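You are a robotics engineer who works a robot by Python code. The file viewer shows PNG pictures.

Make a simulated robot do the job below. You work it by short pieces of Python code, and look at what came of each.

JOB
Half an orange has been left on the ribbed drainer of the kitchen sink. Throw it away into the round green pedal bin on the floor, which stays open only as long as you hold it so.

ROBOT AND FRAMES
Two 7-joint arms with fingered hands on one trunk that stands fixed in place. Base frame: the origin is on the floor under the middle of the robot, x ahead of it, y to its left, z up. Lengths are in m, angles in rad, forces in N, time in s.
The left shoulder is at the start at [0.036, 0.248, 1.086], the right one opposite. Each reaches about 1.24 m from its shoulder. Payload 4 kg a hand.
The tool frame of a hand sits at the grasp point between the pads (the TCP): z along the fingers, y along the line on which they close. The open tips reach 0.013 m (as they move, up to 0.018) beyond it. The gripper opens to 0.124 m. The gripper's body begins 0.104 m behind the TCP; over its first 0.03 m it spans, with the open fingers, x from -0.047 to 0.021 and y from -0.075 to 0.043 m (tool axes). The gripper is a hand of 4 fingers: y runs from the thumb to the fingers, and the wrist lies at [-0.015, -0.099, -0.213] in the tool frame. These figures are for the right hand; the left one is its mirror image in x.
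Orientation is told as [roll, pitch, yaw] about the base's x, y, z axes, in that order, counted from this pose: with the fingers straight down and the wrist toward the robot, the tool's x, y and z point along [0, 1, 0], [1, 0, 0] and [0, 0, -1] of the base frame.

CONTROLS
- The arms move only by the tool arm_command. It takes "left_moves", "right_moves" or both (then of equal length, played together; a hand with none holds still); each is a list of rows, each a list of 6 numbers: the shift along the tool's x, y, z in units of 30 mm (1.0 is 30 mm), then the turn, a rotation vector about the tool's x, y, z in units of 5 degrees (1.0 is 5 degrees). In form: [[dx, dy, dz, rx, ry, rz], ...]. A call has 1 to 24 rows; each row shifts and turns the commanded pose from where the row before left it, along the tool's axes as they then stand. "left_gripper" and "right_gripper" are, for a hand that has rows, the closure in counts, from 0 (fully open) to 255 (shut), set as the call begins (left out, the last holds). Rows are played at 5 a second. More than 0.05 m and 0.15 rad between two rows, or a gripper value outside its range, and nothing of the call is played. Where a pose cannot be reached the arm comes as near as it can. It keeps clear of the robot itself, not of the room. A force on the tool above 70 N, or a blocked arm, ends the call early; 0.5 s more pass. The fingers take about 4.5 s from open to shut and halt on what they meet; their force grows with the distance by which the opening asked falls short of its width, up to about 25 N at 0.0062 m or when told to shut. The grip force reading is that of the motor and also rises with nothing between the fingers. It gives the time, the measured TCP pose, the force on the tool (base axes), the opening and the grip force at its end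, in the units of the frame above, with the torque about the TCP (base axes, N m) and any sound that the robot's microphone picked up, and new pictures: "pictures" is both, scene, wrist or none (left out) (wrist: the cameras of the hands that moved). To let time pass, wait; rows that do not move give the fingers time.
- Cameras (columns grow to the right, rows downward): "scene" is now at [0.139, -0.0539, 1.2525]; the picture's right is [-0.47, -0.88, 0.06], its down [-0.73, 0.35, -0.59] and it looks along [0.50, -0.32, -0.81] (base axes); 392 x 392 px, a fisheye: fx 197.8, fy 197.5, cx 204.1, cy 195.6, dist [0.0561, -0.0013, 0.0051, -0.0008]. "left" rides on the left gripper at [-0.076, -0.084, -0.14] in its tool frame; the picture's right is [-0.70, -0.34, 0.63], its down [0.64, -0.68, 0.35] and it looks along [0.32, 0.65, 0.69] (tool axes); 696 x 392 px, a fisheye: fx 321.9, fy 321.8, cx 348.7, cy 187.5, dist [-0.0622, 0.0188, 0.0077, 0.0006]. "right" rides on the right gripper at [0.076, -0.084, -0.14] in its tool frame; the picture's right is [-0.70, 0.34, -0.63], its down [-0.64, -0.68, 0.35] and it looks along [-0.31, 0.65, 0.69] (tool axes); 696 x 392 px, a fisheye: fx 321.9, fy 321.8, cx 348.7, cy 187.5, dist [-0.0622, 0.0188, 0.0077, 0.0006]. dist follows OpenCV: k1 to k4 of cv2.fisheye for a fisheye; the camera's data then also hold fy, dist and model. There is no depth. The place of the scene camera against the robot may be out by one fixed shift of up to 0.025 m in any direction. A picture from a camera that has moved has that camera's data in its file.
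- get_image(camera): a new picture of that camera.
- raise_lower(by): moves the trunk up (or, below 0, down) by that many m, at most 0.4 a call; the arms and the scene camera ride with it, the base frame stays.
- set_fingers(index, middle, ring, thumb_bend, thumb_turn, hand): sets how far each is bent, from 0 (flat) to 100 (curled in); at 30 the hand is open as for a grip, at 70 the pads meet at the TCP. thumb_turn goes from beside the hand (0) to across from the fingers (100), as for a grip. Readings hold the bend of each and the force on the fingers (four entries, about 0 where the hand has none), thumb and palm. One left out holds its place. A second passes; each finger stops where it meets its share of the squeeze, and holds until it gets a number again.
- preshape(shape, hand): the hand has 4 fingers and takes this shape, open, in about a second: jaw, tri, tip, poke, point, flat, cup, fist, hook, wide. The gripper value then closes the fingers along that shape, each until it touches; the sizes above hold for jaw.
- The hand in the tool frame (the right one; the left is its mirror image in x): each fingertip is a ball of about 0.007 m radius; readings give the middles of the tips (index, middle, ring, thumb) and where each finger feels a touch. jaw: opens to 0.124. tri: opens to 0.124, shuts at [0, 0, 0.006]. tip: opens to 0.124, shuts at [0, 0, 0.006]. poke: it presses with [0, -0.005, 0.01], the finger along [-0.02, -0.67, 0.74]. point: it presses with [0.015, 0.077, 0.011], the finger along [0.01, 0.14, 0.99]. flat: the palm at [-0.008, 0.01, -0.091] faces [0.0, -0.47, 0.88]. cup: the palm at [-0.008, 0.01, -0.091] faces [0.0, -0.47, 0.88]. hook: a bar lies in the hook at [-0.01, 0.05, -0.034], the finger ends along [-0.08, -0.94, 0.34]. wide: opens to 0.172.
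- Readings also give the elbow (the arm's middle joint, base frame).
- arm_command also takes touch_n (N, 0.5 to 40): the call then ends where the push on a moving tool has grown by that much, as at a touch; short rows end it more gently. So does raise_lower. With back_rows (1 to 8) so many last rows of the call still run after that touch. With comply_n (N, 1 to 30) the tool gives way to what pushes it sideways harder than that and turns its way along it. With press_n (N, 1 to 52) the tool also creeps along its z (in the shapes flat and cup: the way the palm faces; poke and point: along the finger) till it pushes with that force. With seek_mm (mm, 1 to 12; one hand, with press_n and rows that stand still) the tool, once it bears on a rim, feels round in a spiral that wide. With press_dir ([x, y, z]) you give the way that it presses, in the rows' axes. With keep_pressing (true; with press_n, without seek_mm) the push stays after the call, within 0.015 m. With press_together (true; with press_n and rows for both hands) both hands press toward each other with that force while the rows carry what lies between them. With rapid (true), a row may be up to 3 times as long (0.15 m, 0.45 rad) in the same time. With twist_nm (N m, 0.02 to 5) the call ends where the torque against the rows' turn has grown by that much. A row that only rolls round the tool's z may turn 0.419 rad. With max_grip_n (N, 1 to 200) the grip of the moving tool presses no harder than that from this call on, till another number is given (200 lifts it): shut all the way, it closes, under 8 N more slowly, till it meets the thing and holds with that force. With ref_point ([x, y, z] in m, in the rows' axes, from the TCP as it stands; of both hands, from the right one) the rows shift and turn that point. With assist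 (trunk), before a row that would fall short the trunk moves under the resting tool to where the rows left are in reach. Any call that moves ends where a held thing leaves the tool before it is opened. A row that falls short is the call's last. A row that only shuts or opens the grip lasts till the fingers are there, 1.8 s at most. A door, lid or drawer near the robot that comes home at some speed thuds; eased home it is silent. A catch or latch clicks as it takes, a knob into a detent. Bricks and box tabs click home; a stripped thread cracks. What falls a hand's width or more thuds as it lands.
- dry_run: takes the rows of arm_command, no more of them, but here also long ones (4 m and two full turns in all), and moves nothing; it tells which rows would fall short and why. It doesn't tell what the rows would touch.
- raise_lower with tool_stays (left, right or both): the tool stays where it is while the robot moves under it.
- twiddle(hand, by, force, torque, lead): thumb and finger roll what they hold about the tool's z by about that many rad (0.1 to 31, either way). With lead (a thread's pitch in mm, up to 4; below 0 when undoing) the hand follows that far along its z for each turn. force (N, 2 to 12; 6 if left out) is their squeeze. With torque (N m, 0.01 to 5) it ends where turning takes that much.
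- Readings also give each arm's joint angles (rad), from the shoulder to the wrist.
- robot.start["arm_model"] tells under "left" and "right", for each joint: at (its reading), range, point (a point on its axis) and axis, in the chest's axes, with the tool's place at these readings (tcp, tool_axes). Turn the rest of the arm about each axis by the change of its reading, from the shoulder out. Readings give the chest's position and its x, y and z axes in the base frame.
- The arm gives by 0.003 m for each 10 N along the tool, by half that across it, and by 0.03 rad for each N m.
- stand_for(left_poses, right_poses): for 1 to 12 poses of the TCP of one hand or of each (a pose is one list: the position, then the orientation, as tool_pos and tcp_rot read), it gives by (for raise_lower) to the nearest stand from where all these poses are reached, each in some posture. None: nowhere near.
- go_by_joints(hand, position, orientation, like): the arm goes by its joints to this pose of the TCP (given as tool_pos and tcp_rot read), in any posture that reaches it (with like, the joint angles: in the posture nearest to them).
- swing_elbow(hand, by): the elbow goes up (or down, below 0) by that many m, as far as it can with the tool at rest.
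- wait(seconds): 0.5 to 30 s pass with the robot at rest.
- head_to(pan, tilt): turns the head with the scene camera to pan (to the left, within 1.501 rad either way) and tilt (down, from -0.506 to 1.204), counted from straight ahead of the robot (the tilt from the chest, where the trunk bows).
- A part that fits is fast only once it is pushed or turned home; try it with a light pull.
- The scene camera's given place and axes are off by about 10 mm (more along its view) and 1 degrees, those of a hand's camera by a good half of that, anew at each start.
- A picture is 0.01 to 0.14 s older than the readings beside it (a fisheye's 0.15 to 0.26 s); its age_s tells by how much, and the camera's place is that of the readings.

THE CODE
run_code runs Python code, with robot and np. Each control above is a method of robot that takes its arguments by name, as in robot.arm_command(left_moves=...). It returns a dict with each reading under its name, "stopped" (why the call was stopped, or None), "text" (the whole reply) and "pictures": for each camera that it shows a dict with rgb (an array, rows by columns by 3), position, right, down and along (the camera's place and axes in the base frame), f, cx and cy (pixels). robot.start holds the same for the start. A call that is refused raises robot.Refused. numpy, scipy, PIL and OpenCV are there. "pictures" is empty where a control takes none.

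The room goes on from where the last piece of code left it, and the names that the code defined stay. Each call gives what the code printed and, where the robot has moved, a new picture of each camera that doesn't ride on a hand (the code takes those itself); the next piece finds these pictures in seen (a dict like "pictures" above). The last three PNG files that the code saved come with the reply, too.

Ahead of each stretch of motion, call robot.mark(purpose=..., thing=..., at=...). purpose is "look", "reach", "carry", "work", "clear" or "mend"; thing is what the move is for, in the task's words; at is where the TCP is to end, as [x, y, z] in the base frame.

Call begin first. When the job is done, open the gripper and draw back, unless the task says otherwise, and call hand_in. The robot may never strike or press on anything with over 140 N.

Request:
begin()

```text
The code runs in /workdir/runs/start0.
time_s: 0.0
left_tool_pos: [0.7349, 0.0686, 1.0813]
left_tcp_rot: [0.002, 0.001, 0.0]
left_ft_force: [0.1, 0.6, -0.2]
left_torque: [0.01, -0.01, 0.0]
left_finger_gap: 0.1236
left_grip_force: 0.1
left_shape: jaw
left_bend: [30.0, 30.0, 30.0, 30.0, 98.0]
left_finger forces: [0.0, 0.0, 0.1, 0.1, 0.0, 0.0]
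left_fingertips: [[-0.0074, 0.0689, 0.0055], [0.0089, 0.0688, 0.0053], [0.0265, 0.0702, -0.0005], [0.0001, -0.0695, 0.0009]]
left_joint angles: [1.428, 0.4, -0.764, 1.874, 0.794, -2.016, 0.934]
left_elbow: [0.5143, 0.4284, 0.9811]
right_tool_pos: [0.5534, -0.4763, 1.1143]
right_tcp_rot: [0.001, 0.002, 0.001]
right_ft_force: [0.3, 0.5, -0.2]
right_torque: [0.0, 0.02, 0.01]
right_finger_gap: 0.1239
right_grip_force: 0.0
right_shape: jaw
right_bend: [30.0, 30.0, 30.0, 30.0, 98.0]
right_finger forces: [0.0, 0.0, 0.0, 0.0, 0.0, 0.1]
right_fingertips: [[0.0085, 0.0693, 0.0052], [-0.0086, 0.0684, 0.0047], [-0.0261, 0.0704, 0.0001], [0.0, -0.0689, 0.0019]]
right_joint angles: [1.093, 1.3, -0.283, 2.159, -1.765, 1.751, -2.491]
right_elbow: [0.1799, -0.7448, 1.0307]
trunk travel left (down, up): [-0.248, 0.23]
chest position: [0.0021, -0.0016, 1.0888]
chest axes: [[0.9913, 0.0004, -0.132], [0.0, 1.0, 0.0028], [0.132, -0.0027, 0.9912]]
head pan, tilt: [-0.492, 0.82]
at 0 s; pictures: scene
```

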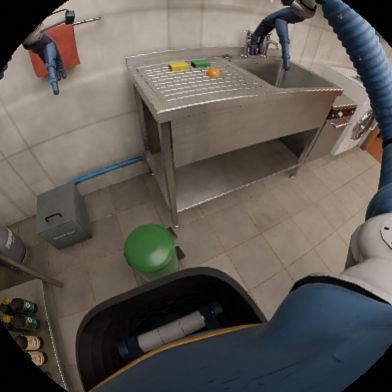

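```python
import numpy as np, cv2
from PIL import Image
s=robot.start
print(s.keys())
print(s['text'])
print(s['arm_model'])
p=s['pictures']['scene']
print({k:v for k,v in p.items() if k!='rgb'})
def save(p,name,k=3,crop=None):
    im=Image.fromarray(p['rgb'])
    if crop: im=im.crop(crop)
    im=im.resize((int(im.width*k),int(im.height*k)),Image.BICUBIC); im.save(name)
save(p,'scene.png',3)
L=robot.get_image(camera='left'); R=robot.get_image(camera='right')
print(L.keys())
l0=L['pictures']['left']; r0=R['pictures']['right']
save(l0,'l.png',2); save(r0,'r.png',2)
print({k:v for k,v in l0.items() if k!='rgb'})
print({k:v for k,v in r0.items() if k!='rgb'})
```

```text
dict_keys(['stopped', 'text', 'time_s', 'left_tool_pos', 'left_tcp_rot', 'left_ft_force', 'left_torque', 'left_finger_gap', 'left_grip_force', 'left_shape', 'left_bend', 'left_finger forces', 'left_fingertips', 'left_joint angles', 'left_elbow', 'right_tool_pos', 'right_tcp_rot', 'right_ft_force', 'right_torque', 'right_finger_gap', 'right_grip_force', 'right_shape', 'right_bend', 'right_finger forces', 'right_fingertips', 'right_joint angles', 'right_elbow', 'trunk travel left (down, up)', 'chest position', 'chest axes', 'head pan, tilt', 'pictures', 'arm_model'])
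time_s: 0.0
left_tool_pos: [0.7349, 0.0686, 1.0813]
left_tcp_rot: [0.002, 0.001, 0.0]
left_ft_force: [0.1, 0.6, -0.2]
left_torque: [0.01, -0.01, 0.0]
left_finger_gap: 0.1236
left_grip_force: 0.1
left_shape: jaw
left_bend: [30.0, 30.0, 30.0, 30.0, 98.0]
left_finger forces: [0.0, 0.0, 0.1, 0.1, 0.0, 0.0]
left_fingertips: [[-0.0074, 0.0689, 0.0055], [0.0089, 0.0688, 0.0053], [0.0265, 0.0702, -0.0005], [0.0001, -0.0695, 0.0009]]
left_joint angles: [1.428, 0.4, -0.764, 1.874, 0.794, -2.016, 0.934]
left_elbow: [0.5143, 0.4284, 0.9811]
right_tool_pos: [0.5534, -0.4763, 1.1143]
right_tcp_rot: [0.001, 0.002, 0.001]
right_ft_force: [0.3, 0.5, -0.2]
right_torque: [0.0, 0.02, 0.01]
right_finger_gap: 0.1239
right_grip_force: 0.0
right_shape: jaw
right_bend: [30.0, 30.0, 30.0, 30.0, 98.0]
right_finger forces: [0.0, 0.0, 0.0, 0.0, 0.0, 0.1]
right_fingertips: [[0.0085, 0.0693, 0.0052], [-0.0086, 0.0684, 0.0047], [-0.0261, 0.0704, 0.0001], [0.0, -0.0689, 0.0019]]
right_joint angles: [1.093, 1.3, -0.283, 2.159, -1.765, 1.751, -2.491]
right_elbow: [0.1799, -0.7448, 1.0307]
trunk travel left (down, up): [-0.248, 0.23]
chest position: [0.0021, -0.0016, 1.0888]
chest axes: [[0.9913, 0.0004, -0.132], [0.0, 1.0, 0.0028], [0.132, -0.0027, 0.9912]]
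head pan, tilt: [-0.492, 0.82]
{'left': {'at': [1.42733, 0.39968, -0.76393, 1.87413, 0.79343, -2.01638, 0.9341], 'range': [[-1.15192, 2.96706], [-0.40143, 2.56563], [-2.56563, 2.56563], [0.03491, 2.51327], [-2.86234, 2.86234], [-2.00713, 2.00713], [-3.00197, 3.00197]], 'point': [[0.0346, 0.1658, 0.0011], [0.0346, 0.2511, 0.0008], [0.177, 0.3117, -0.0192], [0.5225, 0.4298, -0.0411], [0.5702, 0.3254, 0.0674], [0.5953, 0.0896, 0.2916], [0.634, 0.0894, 0.2526]], 'axis': [[-0.0004, -1.0, 0.0027], [0.1382, 0.0027, 0.9904], [-0.9125, -0.3884, 0.1284], [0.1824, -0.6673, -0.7221], [-0.0769, 0.7225, -0.687], [-0.5708, -0.5969, -0.5639], [-0.7046, 0.0034, 0.7096]], 'slides': [False, False, False, False, False, False, False], 'tcp': [0.7223, 0.0737, 0.0939], 'tool_axes': [[0.0003, 1.0, -0.0044], [0.9908, 0.0003, 0.1356], [0.1356, -0.0044, -0.9908]]}, 'right': {'at': [1.09345, 1.29975, -0.28309, 2.15932, -1.76383, 1.74969, -2.49128], 'range': [[-1.15192, 2.96706], [-0.40143, 2.56563], [-2.56563, 2.56563], [0.03491, 2.51327], [-2.86234, 2.86234], [-2.00713, 2.00713], [-3.00197, 3.00197]], 'point': [[0.0345, -0.1597, 0.0019], [0.0345, -0.2451, 0.0022], [0.0716, -0.3954, -0.0164], [0.183, -0.7435, -0.0331], [0.2701, -0.6793, 0.0819], [0.4107, -0.4838, 0.3023], [0.4495, -0.484, 0.2632]], 'axis': [[-0.0004, -1.0, 0.0027], [-0.4552, -0.0023, -0.8904], [0.2381, -0.9639, -0.1193], [-0.6966, -0.255, 0.6706], [0.4307, 0.5988, 0.6752], [-0.4294, 0.794, -0.4303], [0.7044, -0.0037, -0.7098]], 'slides': [False, False, False, False, False, False, False], 'tcp': [0.5378, -0.4698, 0.1044], 'tool_axes': [[0.0005, 1.0, -0.0047], [0.9908, 0.0002, 0.1354], [0.1354, -0.0047, -0.9908]]}}
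{'position': array([ 0.139 , -0.0539,  1.2525]), 'right': array([-0.4678, -0.8818,  0.0598]), 'down': array([-0.7295,  0.347 , -0.5894]), 'along': array([ 0.499 , -0.3194, -0.8056]), 'f': 197.8, 'cx': 204.1, 'cy': 195.6, 'fy': 197.5, 'dist': array([ 0.0561, -0.0013,  0.0051, -0.0008]), 'model': 'fisheye', 'age_s': 0.214}
dict_keys(['stopped', 'text', 'taken', 'pictures'])
{'position': array([ 0.651 , -0.0083,  1.222 ]), 'right': array([-0.3376, -0.6949, -0.6349]), 'down': array([-0.6822,  0.6454, -0.3436]), 'along': array([ 0.6485,  0.3171, -0.6921]), 'f': 321.9, 'cx': 348.7, 'cy': 187.5, 'fy': 321.8, 'dist': array([-0.0622,  0.0188,  0.0077,  0.0006]), 'model': 'fisheye', 'age_s': 0.214}
{'position': array([ 0.4713, -0.3998,  1.2543]), 'right': array([ 0.3372, -0.6976,  0.6322]), 'down': array([-0.6812, -0.6443, -0.3476]), 'along': array([ 0.6498, -0.3134, -0.6925]), 'f': 321.9, 'cx': 348.7, 'cy': 187.5, 'fy': 321.8, 'dist': array([-0.0622,  0.0188,  0.0077,  0.0006]), 'model': 'fisheye', 'age_s': 0.245}
at 0 s; pictures: scene.png, l.png, r.png
```

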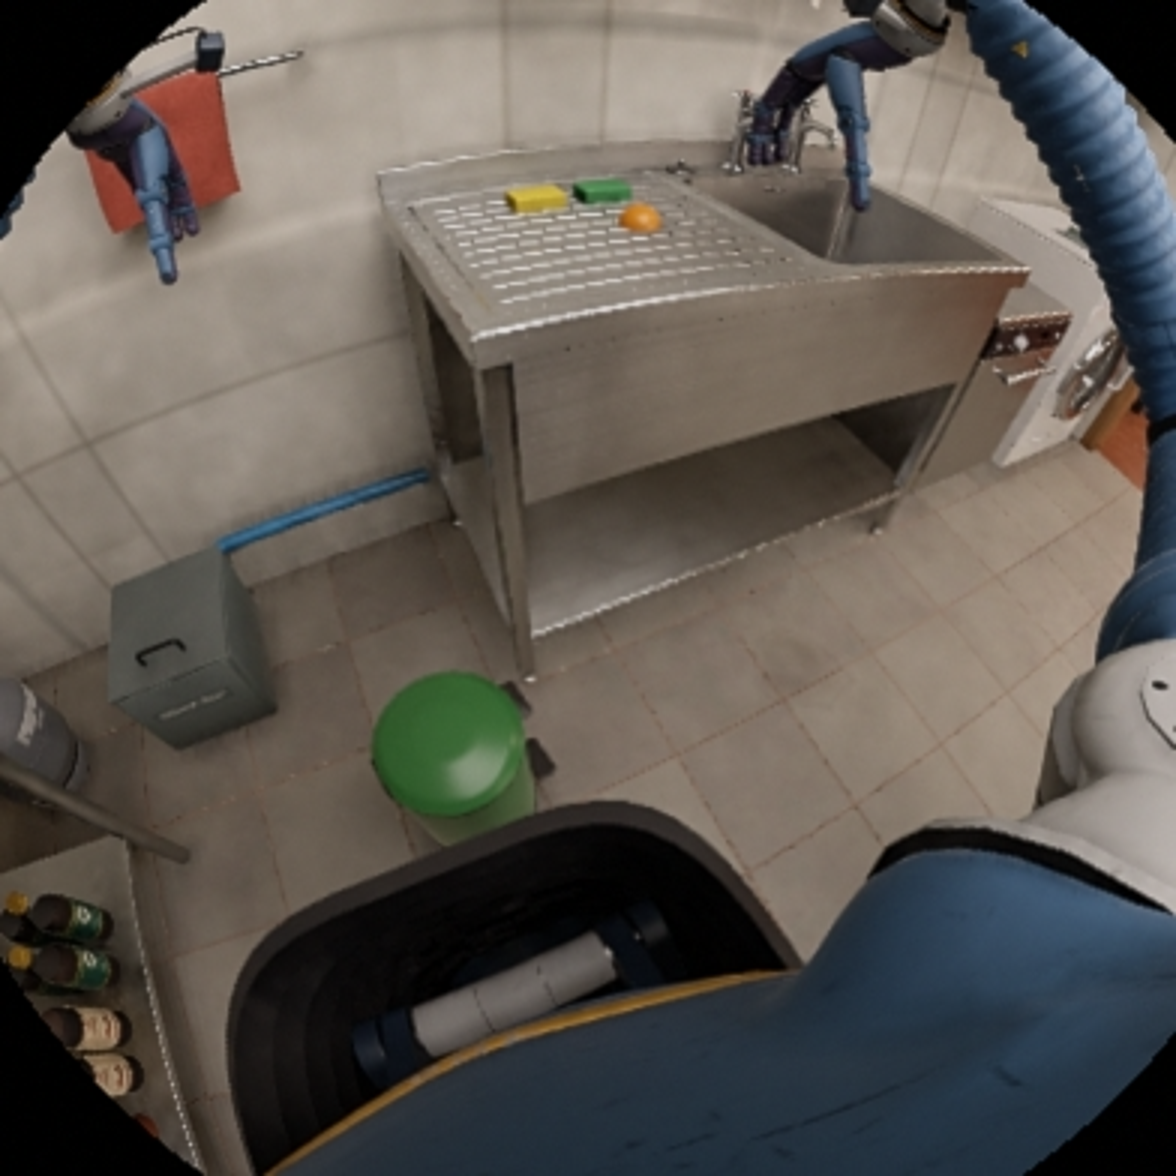

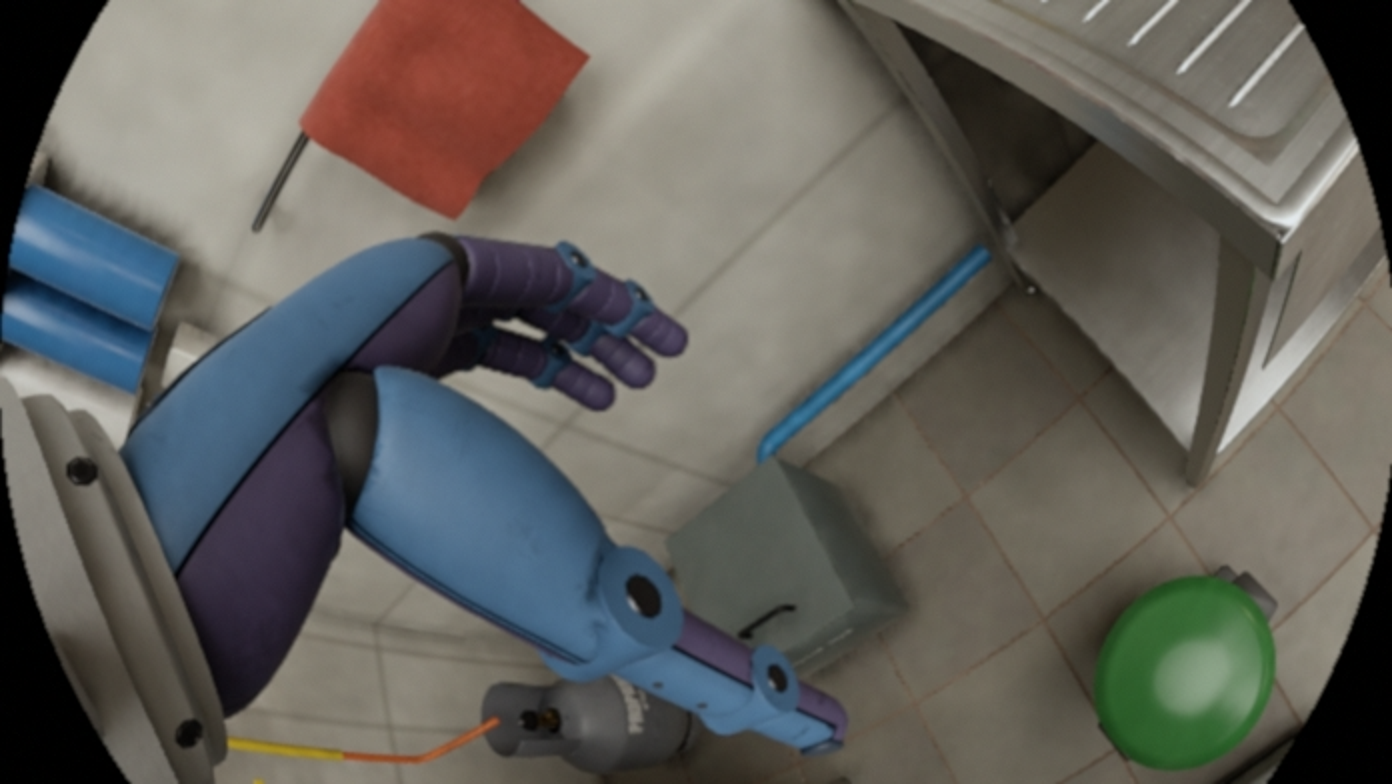

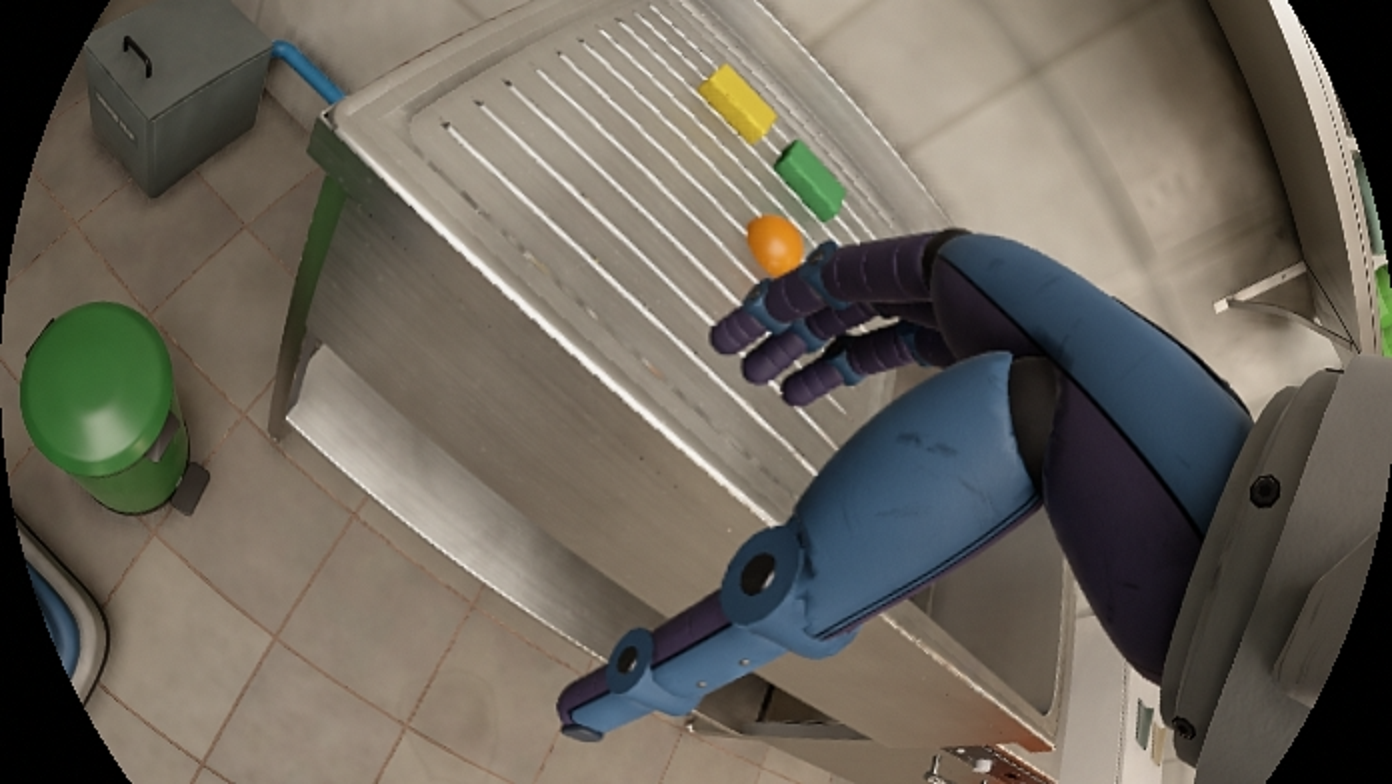

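```python
s0=p
def ray(p,u,v):
    K=np.array([[p['f'],0,p['cx']],[0,p['fy'],p['cy']],[0,0,1.]])
    x=(u-p['cx'])/p['f']; y=(v-p['cy'])/p['fy']
    td=np.hypot(x,y); th=td; k=p['dist']
    for i in range(20):
        f=th*(1+k[0]*th**2+k[1]*th**4+k[2]*th**6+k[3]*th**8)-td
        df=1+3*k[0]*th**2+5*k[1]*th**4+7*k[2]*th**6+9*k[3]*th**8
        th-=f/df
    d=np.array([np.sin(th)*x/max(td,1e-9),np.sin(th)*y/max(td,1e-9),np.cos(th)])
    return d[0]*p['right']+d[1]*p['down']+d[2]*p['along']
def proj(p,P):
    P=np.atleast_2d(P)-p['position']
    x=P@p['right']; y=P@p['down']; z=P@p['along']
    r=np.hypot(x,y); th=np.arctan2(r,z); k=p['dist']
    td=th*(1+k[0]*th**2+k[1]*th**4+k[2]*th**6+k[3]*th**8)
    return np.c_[p['cx']+p['f']*td*x/np.maximum(r,1e-9),p['cy']+p['fy']*td*y/np.maximum(r,1e-9)]
def onz(p,u,v,z):
    d=ray(p,u,v); return p['position']+d*(z-p['position'][2])/d[2]
def tri(*obs):
    A=np.zeros((3,3)); b=np.zeros(3)
    for p,u,v in obs:
        d=ray(p,u,v); M=np.eye(3)-np.outer(d,d); A+=M; b+=M@p['position']
    X=np.linalg.solve(A,b)
    res=[np.linalg.norm(np.cross(X-p['position'],ray(p,u,v))) for p,u,v in obs]
    return X.round(4),np.round(res,4)
from PIL import ImageDraw
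def zoom(p,name,box,k=8,pts=None,step=10):
    im=Image.fromarray(p['rgb']).crop(box); im=im.resize((im.width*k,im.height*k),Image.BICUBIC)
    d=ImageDraw.Draw(im)
    for u in range((box[0]//step+1)*step,box[2],step):
        d.line([((u-box[0]+.5)*k,0),((u-box[0]+.5)*k,8)],fill='yellow'); d.text(((u-box[0]+.5)*k+2,8),str(u),fill='yellow')
    for v in range((box[1]//step+1)*step,box[3],step):
        d.line([(0,(v-box[1]+.5)*k),(8,(v-box[1]+.5)*k)],fill='yellow'); d.text((10,(v-box[1]+.5)*k-4),str(v),fill='yellow')
    if pts is not None:
        for u,v in pts:
            x=(u-box[0]+.5)*k;y=(v-box[1]+.5)*k
            d.ellipse([x-2,y-2,x+2,y+2],fill='red')
    im.save(name)
zoom(s0,'a.png',(110,210,200,295),11)
zoom(l0,'b.png',(535,270,655,392),8)
zoom(r0,'c.png',(0,140,120,270),8)
```

```text
at 0 s; pictures: a.png, b.png, c.png
```

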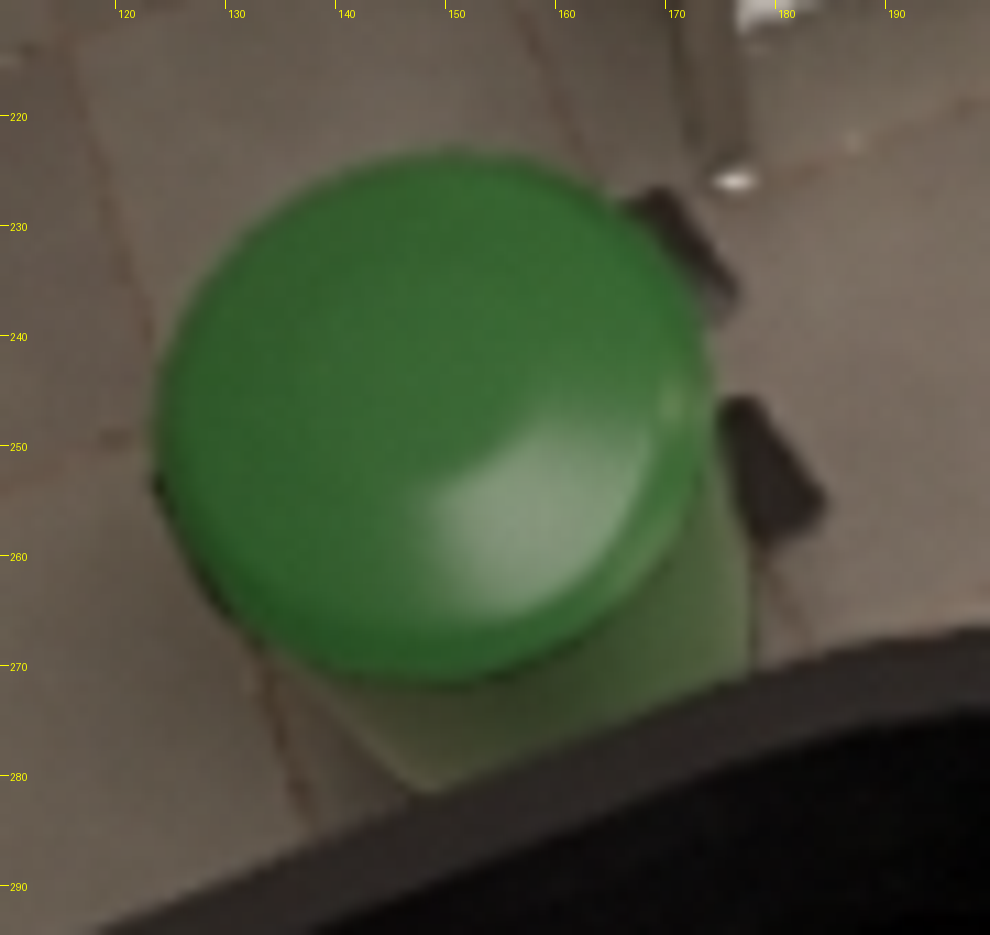

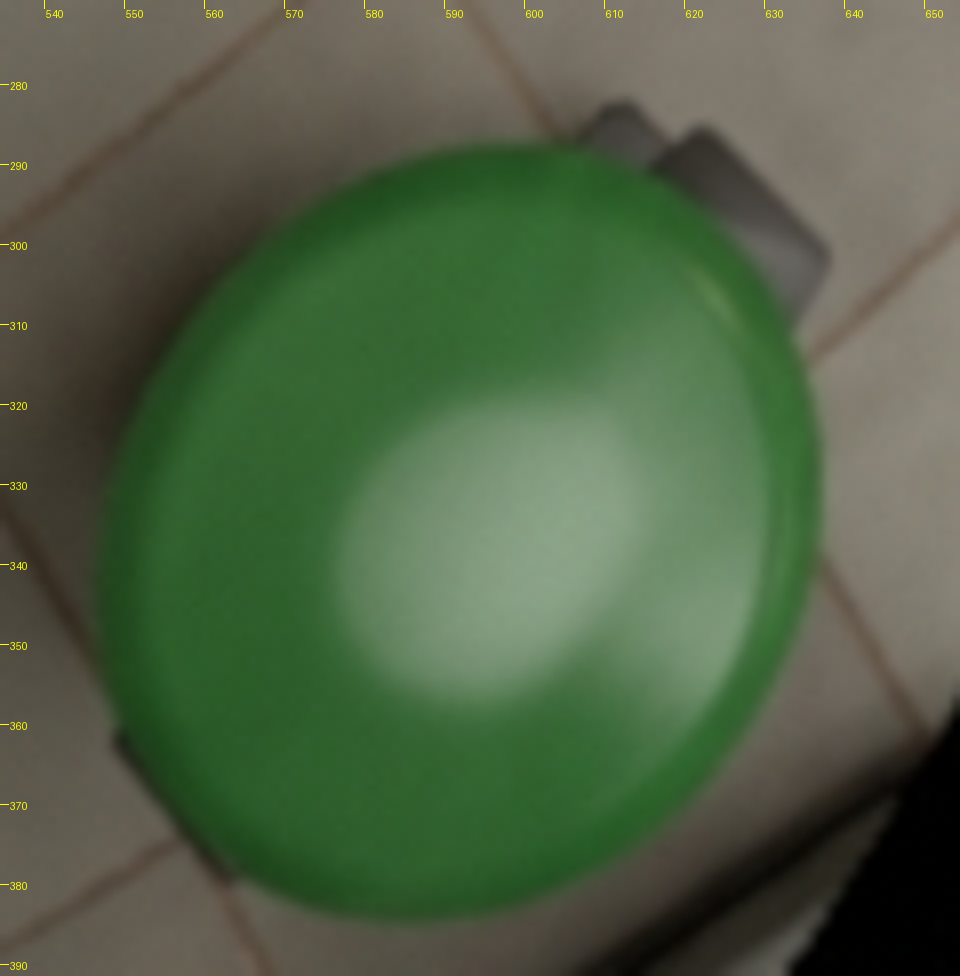

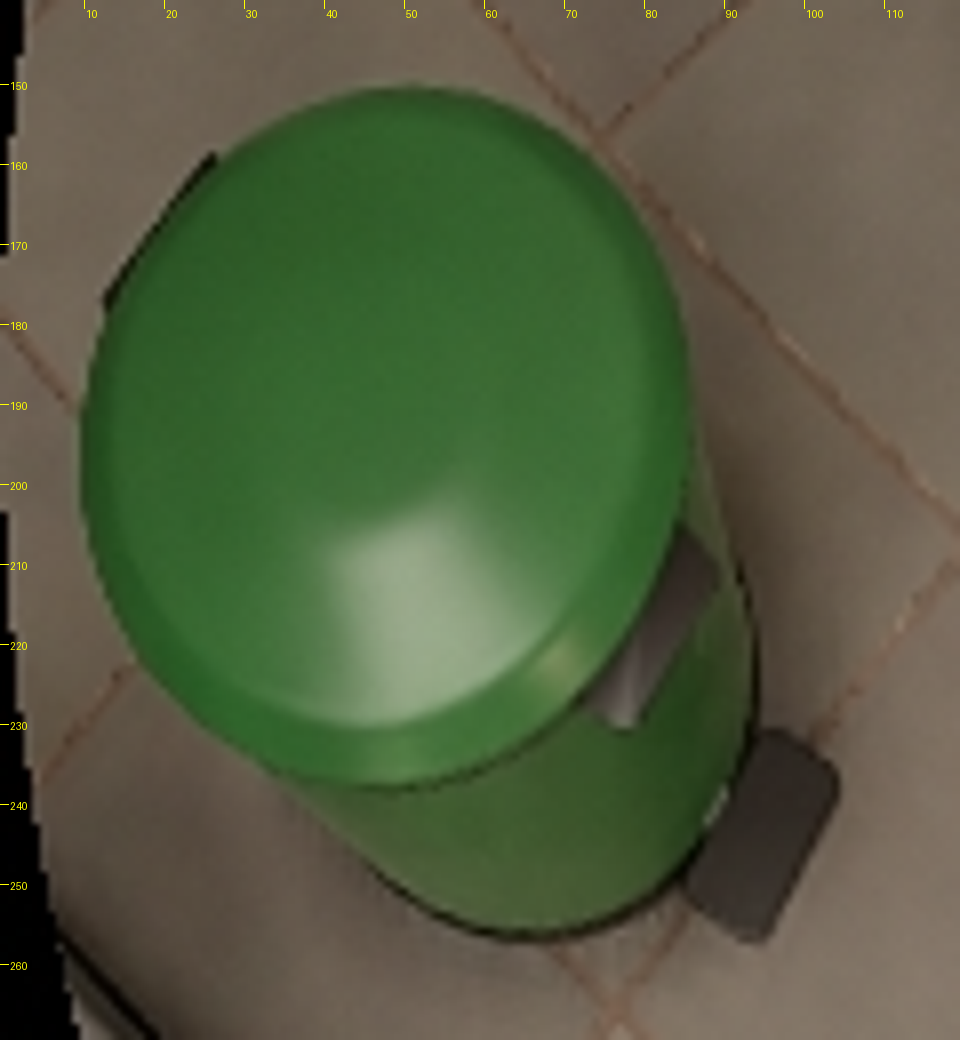

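```python
print('tabA',tri((l0,622.3,285.5),(r0,89.5,211),(s0,170,226.5)),tri((l0,622.3,285.5),(r0,89.5,211)))
print('tabB',tri((l0,638,301),(r0,78.5,230.5),(s0,176.7,236)),tri((l0,638,301),(r0,78.5,230.5)))
print('pedA',tri((l0,612.5,282),(r0,104.5,237),(s0,178,245.5)),tri((l0,612.5,282),(r0,104.5,237)))
print('pedB',tri((r0,94.5,257.5),(s0,184.8,255.5)))
print('hinA',tri((l0,548.5,362),(r0,26,158.5),(s0,123.3,253.5)),tri((l0,548.5,362),(r0,26,158.5)))
print('hinB',tri((l0,562.5,380),(r0,12.3,177),(s0,130,265)),tri((l0,562.5,380),(r0,12.3,177)))
print('orange',tri((r0,387.5,122),(s0,213.3,72.5)))
print('corner',tri((r0,165,56),(s0,157.5,112),(l0,641,116)))
print('leg',tri((r0,138,218),(s0,176,226),(l0,597,241)))
zoom(s0,'a.png',(150,45,250,115),10)
zoom(r0,'b.png',(330,20,450,160),8)
```

```text
tabA (array([ 0.6021, -0.1561,  0.352 ]), array([0.0038, 0.0044, 0.0072])) (array([ 0.6034, -0.1525,  0.3524]), array([0.0018, 0.0018]))
tabB (array([ 0.5397, -0.1667,  0.3505]), array([0.0024, 0.0042, 0.0063])) (array([ 0.5412, -0.1638,  0.353 ]), array([0.0007, 0.0007]))
pedA (array([ 0.6167, -0.1843,  0.035 ]), array([0.0026, 0.009 , 0.0113])) (array([ 0.6193, -0.1797,  0.0497]), array([0.0007, 0.0007]))
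pedB (array([ 0.5304, -0.1983,  0.044 ]), array([0.0066, 0.0066]))
hinA (array([0.5618, 0.1083, 0.3532]), array([0.0021, 0.0045, 0.0059])) (array([0.5632, 0.1096, 0.358 ]), array([0.0013, 0.0013]))
hinB (array([0.4951, 0.098 , 0.3515]), array([0.0035, 0.0053, 0.0081])) (array([0.497 , 0.1008, 0.3554]), array([0.0015, 0.0015]))
orange (array([ 0.9643, -0.5598,  0.9294]), array([0.0041, 0.0041]))
corner (array([ 0.7449, -0.2115,  0.8977]), array([0.0046, 0.005 , 0.007 ]))
leg (array([ 0.7764, -0.2357, -0.0106]), array([0.0087, 0.0129, 0.0045]))
at 0 s; pictures: a.png, b.png
```

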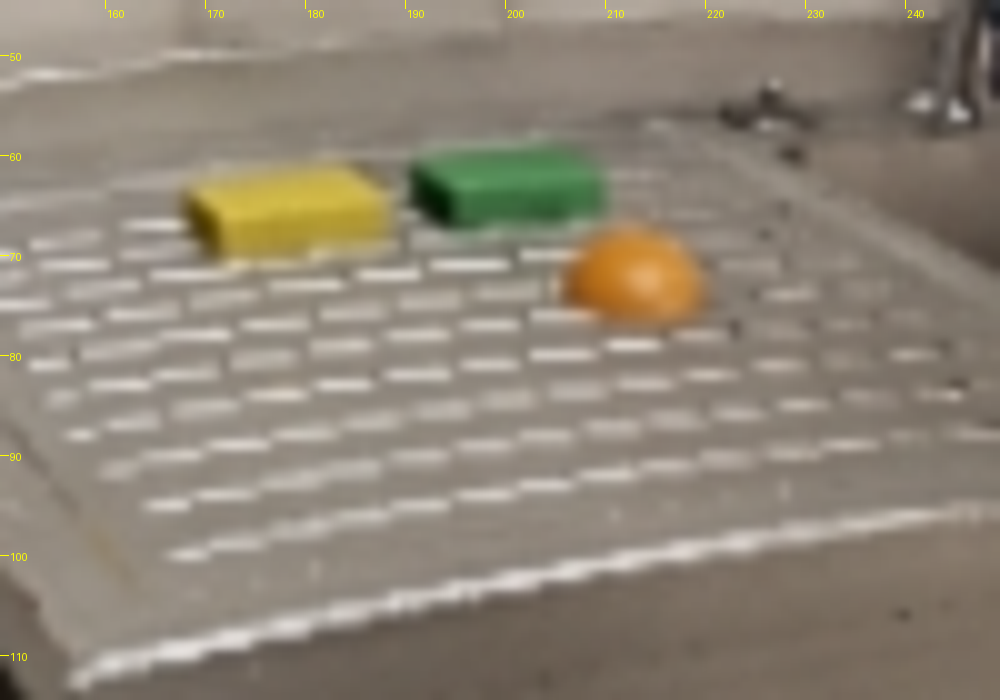

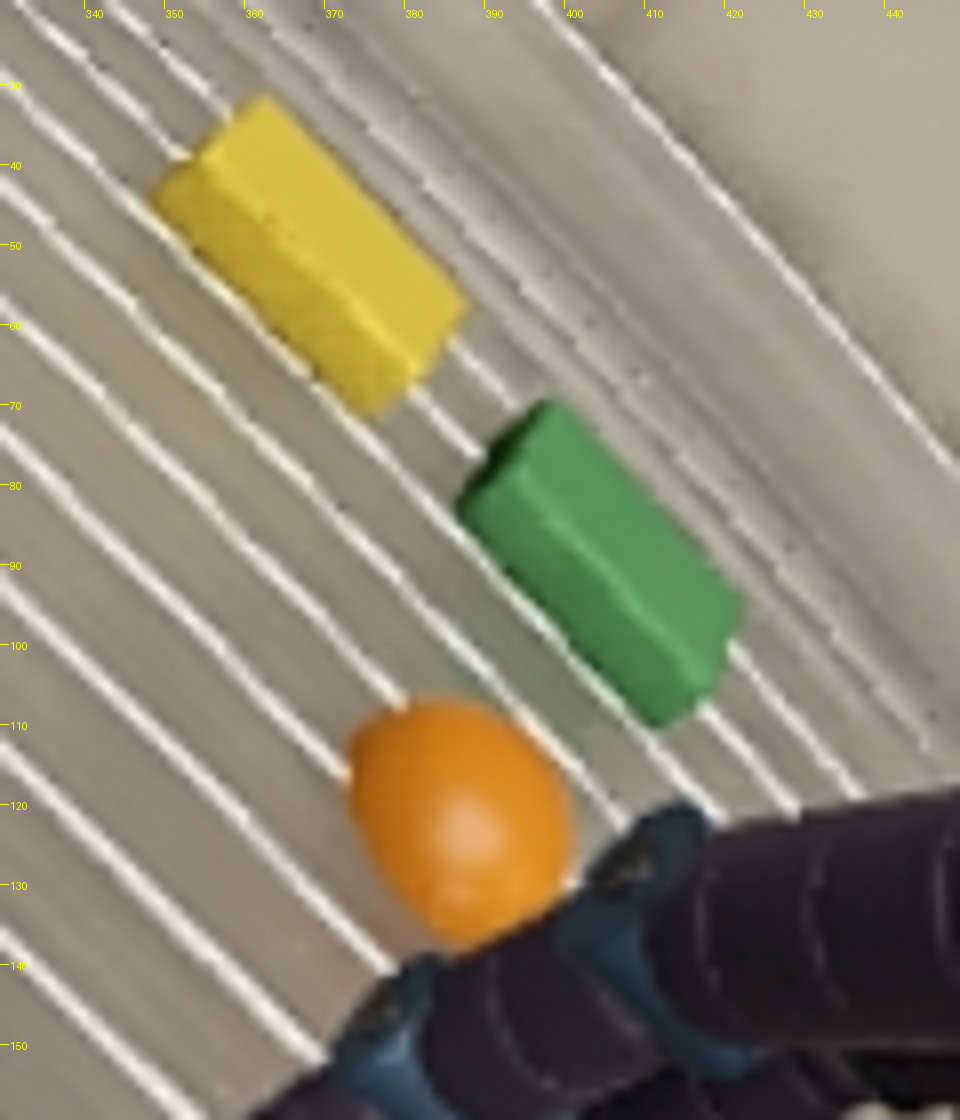

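```python
def ortho(p,name,z,xr,yr,res=0.001,step=0.05,pts=None):
    xs=np.arange(xr[1],xr[0],-res); ys=np.arange(yr[1],yr[0],-res)
    X,Y=np.meshgrid(xs,ys,indexing='ij')
    uv=proj(p,np.c_[X.ravel(),Y.ravel(),np.full(X.size,z)]).astype(np.float32)
    im=cv2.remap(p['rgb'],uv[:,0].reshape(X.shape),uv[:,1].reshape(X.shape),cv2.INTER_CUBIC)
    im=Image.fromarray(im); d=ImageDraw.Draw(im)
    for x in np.arange(np.ceil(xr[0]/step)*step,xr[1],step):
        r=(xr[1]-x)/res; d.text((2,r-5),'%.2f'%x,fill='yellow')
        for y in np.arange(np.ceil(yr[0]/step)*step,yr[1],step):
            c=(yr[1]-y)/res; d.line([(c-3,r),(c+3,r)],fill='cyan'); d.line([(c,r-3),(c,r+3)],fill='cyan')
    for y in np.arange(np.ceil(yr[0]/step)*step,yr[1],step):
        c=(yr[1]-y)/res; d.text((c-10,2),'%.2f'%y,fill='yellow')
    if pts is not None:
        for P in pts:
            r=(xr[1]-P[0])/res;c=(yr[1]-P[1])/res; d.ellipse([c-2,r-2,c+2,r+2],fill='red')
    im.save(name)
ortho(r0,'a.png',0.9,(0.6,1.45),(-1.1,-0.1))
ortho(l0,'b.png',0.353,(0.3,0.85),(-0.35,0.25),0.0006)
ortho(r0,'c.png',0.0,(0.1,1.0),(-0.6,0.3),0.001)
for uv in [(610,152),(652,134),(680,172),(605,0),(650,0)]:
    d=ray(r0,*uv); print(uv,d.round(3),[(r0['position']+d*(x-0.4713)/d[0]).round(3) for x in (1.05,1.33)])
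```

```text
(610, 152) [ 0.75  -0.66   0.045] [array([ 1.05 , -0.91 ,  1.289]), array([ 1.33 , -1.156,  1.306])]
(652, 134) [ 0.733 -0.653  0.193] [array([ 1.05 , -0.915,  1.406]), array([ 1.33 , -1.165,  1.48 ])]
(680, 172) [ 0.637 -0.735  0.233] [array([ 1.05 , -1.068,  1.466]), array([ 1.33 , -1.391,  1.568])]
(605, 0) [ 0.914 -0.319  0.25 ] [array([ 1.05 , -0.602,  1.412]), array([ 1.33 , -0.7  ,  1.489])]
(650, 0) [ 0.859 -0.36   0.363] [array([ 1.05 , -0.642,  1.499]), array([ 1.33 , -0.76 ,  1.617])]
at 0 s; pictures: a.png, b.png, c.png
```

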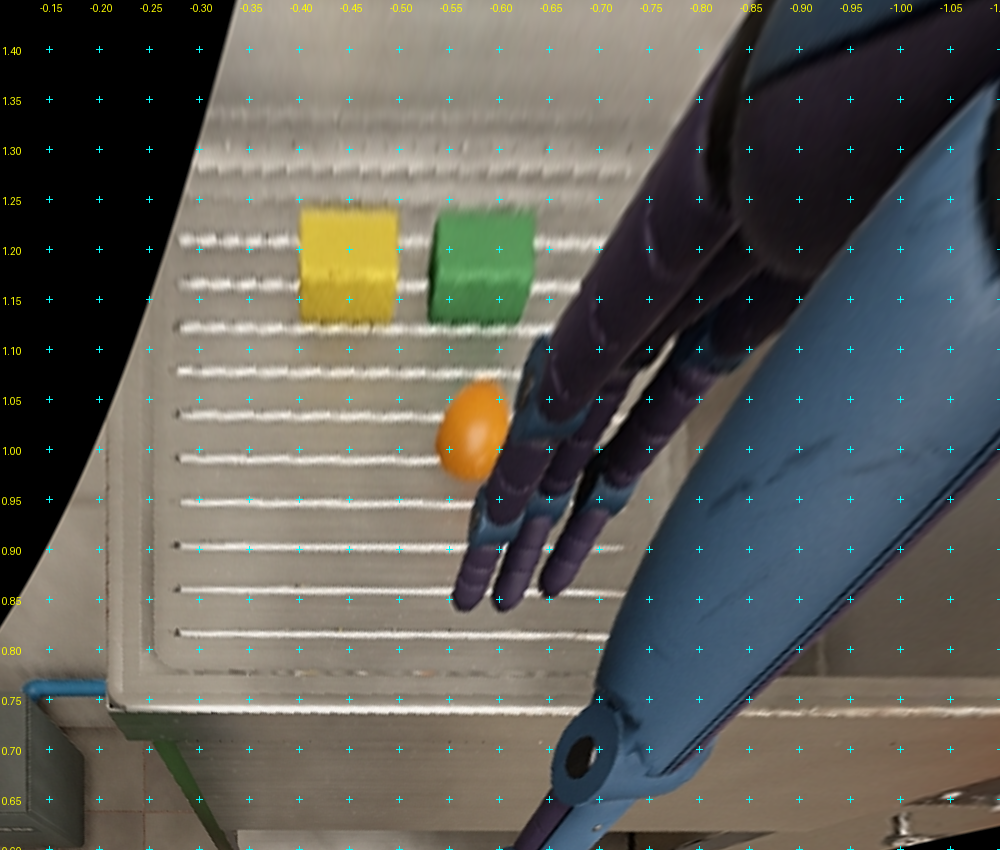

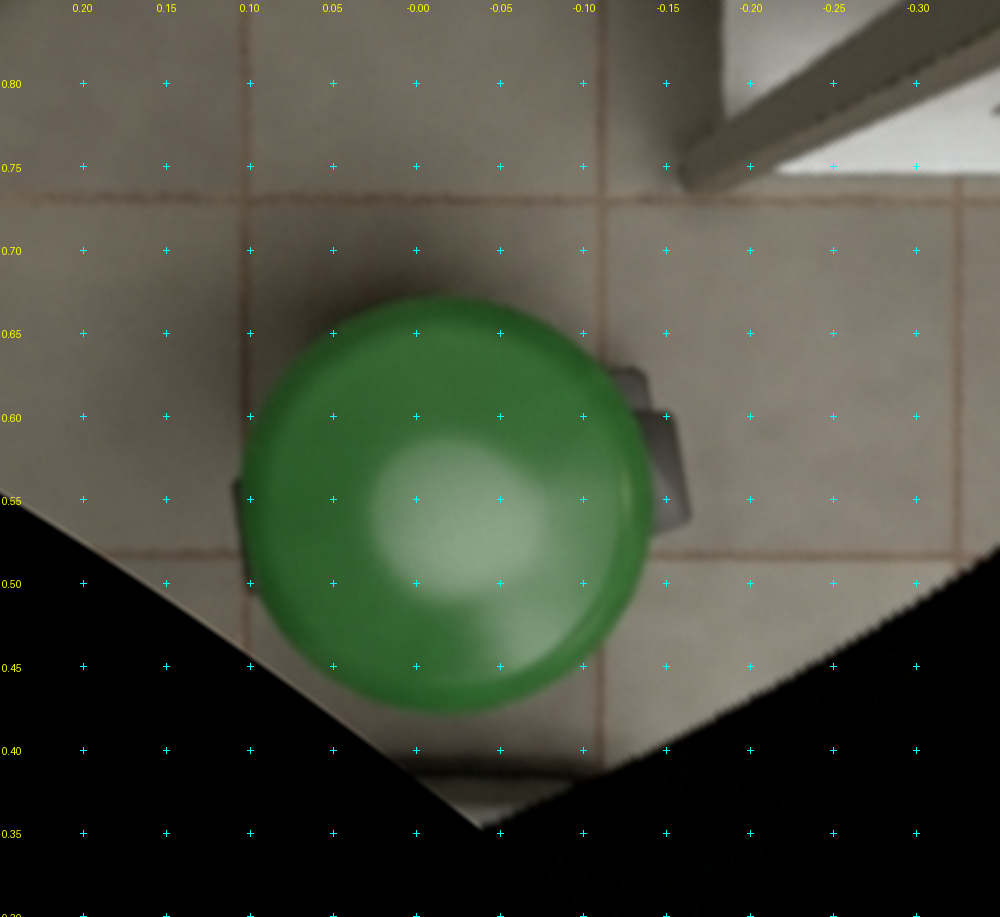

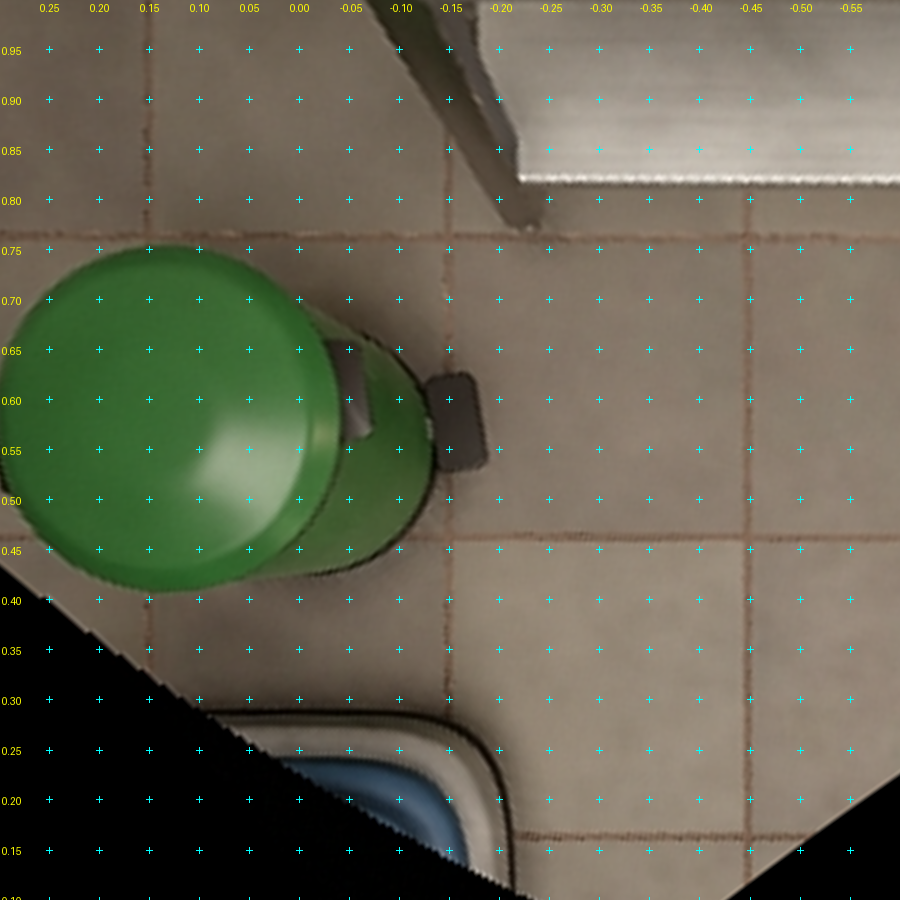

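```python
from scipy.spatial.transform import Rotation as Ro, Slerp
from scipy.interpolate import BSpline
R0=np.array([[0,1,0],[1,0,0],[0,0,-1.]]).T
def Rm(rpy): return Ro.from_euler('xyz',rpy).as_matrix()@R0
def rpy(R): return Ro.from_matrix(R@R0.T).as_euler('xyz')
st=robot.start
def pose(h,r=None):
    r=r or st; return np.array(r[h+'_tool_pos'],float),Rm(r[h+'_tcp_rot'])
def rows_from(P0,Ra,poses):
    out=[];P=P0;R=Ra
    for Q,S in poses:
        out.append(list(R.T@(Q-P)/0.03)+list(Ro.from_matrix(R.T@S).as_rotvec()/np.radians(5))); P,R=Q,S
    return [[float(x) for x in r] for r in out]
def ease(n,a=0.3):
    t=(np.arange(n)+.5)/n; v=np.minimum(1,np.minimum(t,1-t)/a); v=np.sin(v*np.pi/2)
    return np.cumsum(v)/v.sum()
def curve(ctrl,Ra,Rb,n,r0_=0,r1_=1,a=0.3):
    ctrl=np.array(ctrl,float); k=min(3,len(ctrl)-1)
    kn=np.r_[[0]*k,np.linspace(0,1,len(ctrl)-k+1),[1]*k]
    pts=BSpline(kn,ctrl,k)(np.linspace(0,1,400)); L=np.r_[0,np.cumsum(np.linalg.norm(np.diff(pts,axis=0),axis=1))]
    sl=Slerp([0,1],Ro.from_matrix([Ra,Rb])); out=[]
    for s_ in ease(n,a):
        P=np.array([np.interp(s_*L[-1],L,pts[:,i]) for i in range(3)])
        out.append((P,sl(np.clip((s_-r0_)/(r1_-r0_),0,1)).as_matrix()))
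    return out
def show(r,hs=('left','right')):
    print('t',r['time_s'],'stopped',r['stopped'])
    for h in hs:
        for k in ('tool_pos','tcp_rot','ft_force','torque','finger_gap','grip_force','bend','finger forces','fingertips','joint angles','elbow'):
            print(' ',h,k,r.get(h+'_'+k))
    for l in r['text'].split('\n'):
        if not l.startswith(('left_','right_','time_s')) or 'touch' in l: print(' ',l)
print(robot.stand_for(right_poses=[[1.01,-0.572,0.915,0,0,0],[0.55,-0.035,0.35,0,-0.25,1.4],[0.55,-0.3,0.55,0,-0.25,1.4]],
   left_poses=[[0.57,-0.16,0.33,0,0,-1.41],[0.565,-0.125,0.33,0,0,-1.41],[0.54,0.03,0.59,0,0,-1.41]])['text'])
P,R=pose('right')
ps=curve([P,[0.8,-0.54,1.09],[0.99,-0.57,1.05],[1.005,-0.572,0.985]],R,Rm([0,0,0]),15)
rr=rows_from(P,R,ps); print(np.abs(np.array(rr)).max(0))
print(robot.dry_run(right_moves=rr)['text'])
P,R=pose('left')
ps=curve([P,[0.6,0.0,0.8],[0.575,-0.17,0.55],[0.575,-0.17,0.33]],R,Rm([0,0,-1.41]),24,0,0.8)
print(robot.dry_run(left_moves=rows_from(P,R,ps))['text'])
```

```text
by: -0.1
[3.17964831e-01 1.34916198e+00 6.30416334e-01 1.94952675e-03
 9.73544980e-04 9.73544980e-04]
right hand would fall short: row 13, 14 (row 13: joint 7 at its end (1 is at the shoulder); short by 0.004 m and 0.0 rad; another posture of the arm reaches the last pose; with assist the robot looks for a place from which the rows are in reach)
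right fingertips at the last pose, as now bent (base frame): [[1.074, -0.563, 0.983], [1.074, -0.58, 0.983], [1.075, -0.597, 0.988], [0.936, -0.571, 0.987]]
every row is in reach
left fingertips at the last pose, as now bent (base frame): [[0.579, -0.24, 0.327], [0.595, -0.238, 0.327], [0.612, -0.236, 0.333], [0.565, -0.103, 0.331]]
at 0 s; pictures: scene
```

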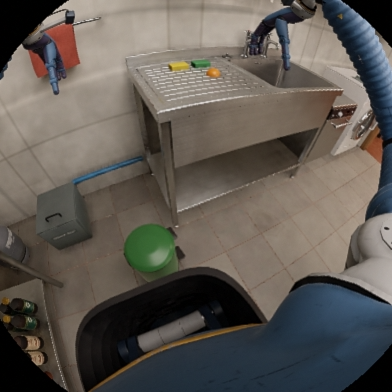

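```python
P,R=pose('right')
for yaw in (-0.9,-0.6,-0.4,-0.2,0.2,0.4,0.8):
    ps=curve([P,[0.8,-0.54,1.09],[0.99,-0.57,1.05],[1.005,-0.572,0.985]],R,Rm([0,0,yaw]),15)
    ps+=[(np.array([1.01,-0.572,z]),Rm([0,0,yaw])) for z in (0.95,0.91)]
    print(yaw,robot.dry_run(right_moves=rows_from(P,R,ps))['text'].split('\n')[0])
AM=robot.start['arm_model']
def fk(h,q,r=None):
    r=r or st; m=AM[h]; T=np.eye(4); pts=[]
    for i in range(7):
        a=np.array(m['axis'][i]); a/=np.linalg.norm(a); pt=np.array(m['point'][i])
        pts.append(T[:3,:3]@pt+T[:3,3])
        Ri=Ro.from_rotvec(a*(q[i]-m['at'][i])).as_matrix(); Ti=np.eye(4); Ti[:3,:3]=Ri; Ti[:3,3]=pt-Ri@pt; T=T@Ti
    C=np.array(r['chest axes']).T; c=np.array(r['chest position'])
    return C@(T[:3,:3]@np.array(m['tcp'])+T[:3,3])+c, C@T[:3,:3]@np.array(m['tool_axes']).T,[C@x+c for x in pts]
for h in ('left','right'):
    a,b,c=fk(h,st[h+'_joint angles']); print(a.round(3),rpy(b).round(3),np.round(c,3))
print(robot.stand_for(right_poses=[[1.01,-0.572,0.915,0,0,0]])['text'])
print(robot.stand_for(right_poses=[[0.55,-0.035,0.35,0,-0.25,1.4],[0.55,-0.3,0.55,0,-0.25,1.4]])['text'])
print(robot.stand_for(left_poses=[[0.57,-0.16,0.33,0,0,-1.41],[0.565,-0.125,0.33,0,0,-1.41],[0.54,0.03,0.59,0,0,-1.41]])['text'])
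```

```text
-0.9 every row is in reach
-0.6 every row is in reach
-0.4 every row is in reach
-0.2 every row is in reach
0.2 right hand would fall short: row 11, 12, 13, 14 (row 11: joint 7 at its end (1 is at the shoulder); short by 0.039 m and 0.017 rad; another posture of the arm reaches the last pose; with assist the robot looks for a place from which the rows are in reach)
0.4 right hand would fall short: row 9, 10, 11, 12, 13, 14 (row 9: joint 7 at its end (1 is at the shoulder); short by 0.029 m and 0.017 rad; another posture of the arm reaches the last pose; with assist the robot looks for a place from which the rows are in reach)
0.8 right hand would fall short: row 7, 8, 9, 10, 11, 12, 13, 14 (row 7: joint 7 at its end (1 is at the shoulder); short by 0.03 m and 0.052 rad; another posture of the arm reaches the last pose; with assist the robot looks for a place from which the rows are in reach)
[0.731 0.072 1.087] [-0.002 -0.004  0.   ] [[0.037 0.164 1.086]
 [0.037 0.25  1.086]
 [0.175 0.31  1.047]
 [0.515 0.429 0.981]
 [0.576 0.324 1.082]
 [0.631 0.088 1.3  ]
 [0.664 0.088 1.256]]
[ 0.549 -0.472  1.12 ] [-0.003 -0.003 -0.002] [[ 0.037 -0.161  1.086]
 [ 0.037 -0.247  1.086]
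 [ 0.071 -0.397  1.062]
 [ 0.179 -0.745  1.03 ]
 [ 0.281 -0.681  1.132]
 [ 0.449 -0.486  1.333]
 [ 0.483 -0.486  1.289]]
by: -0.1
by: 0.0
by: -0.1
at 0 s; pictures: scene
```

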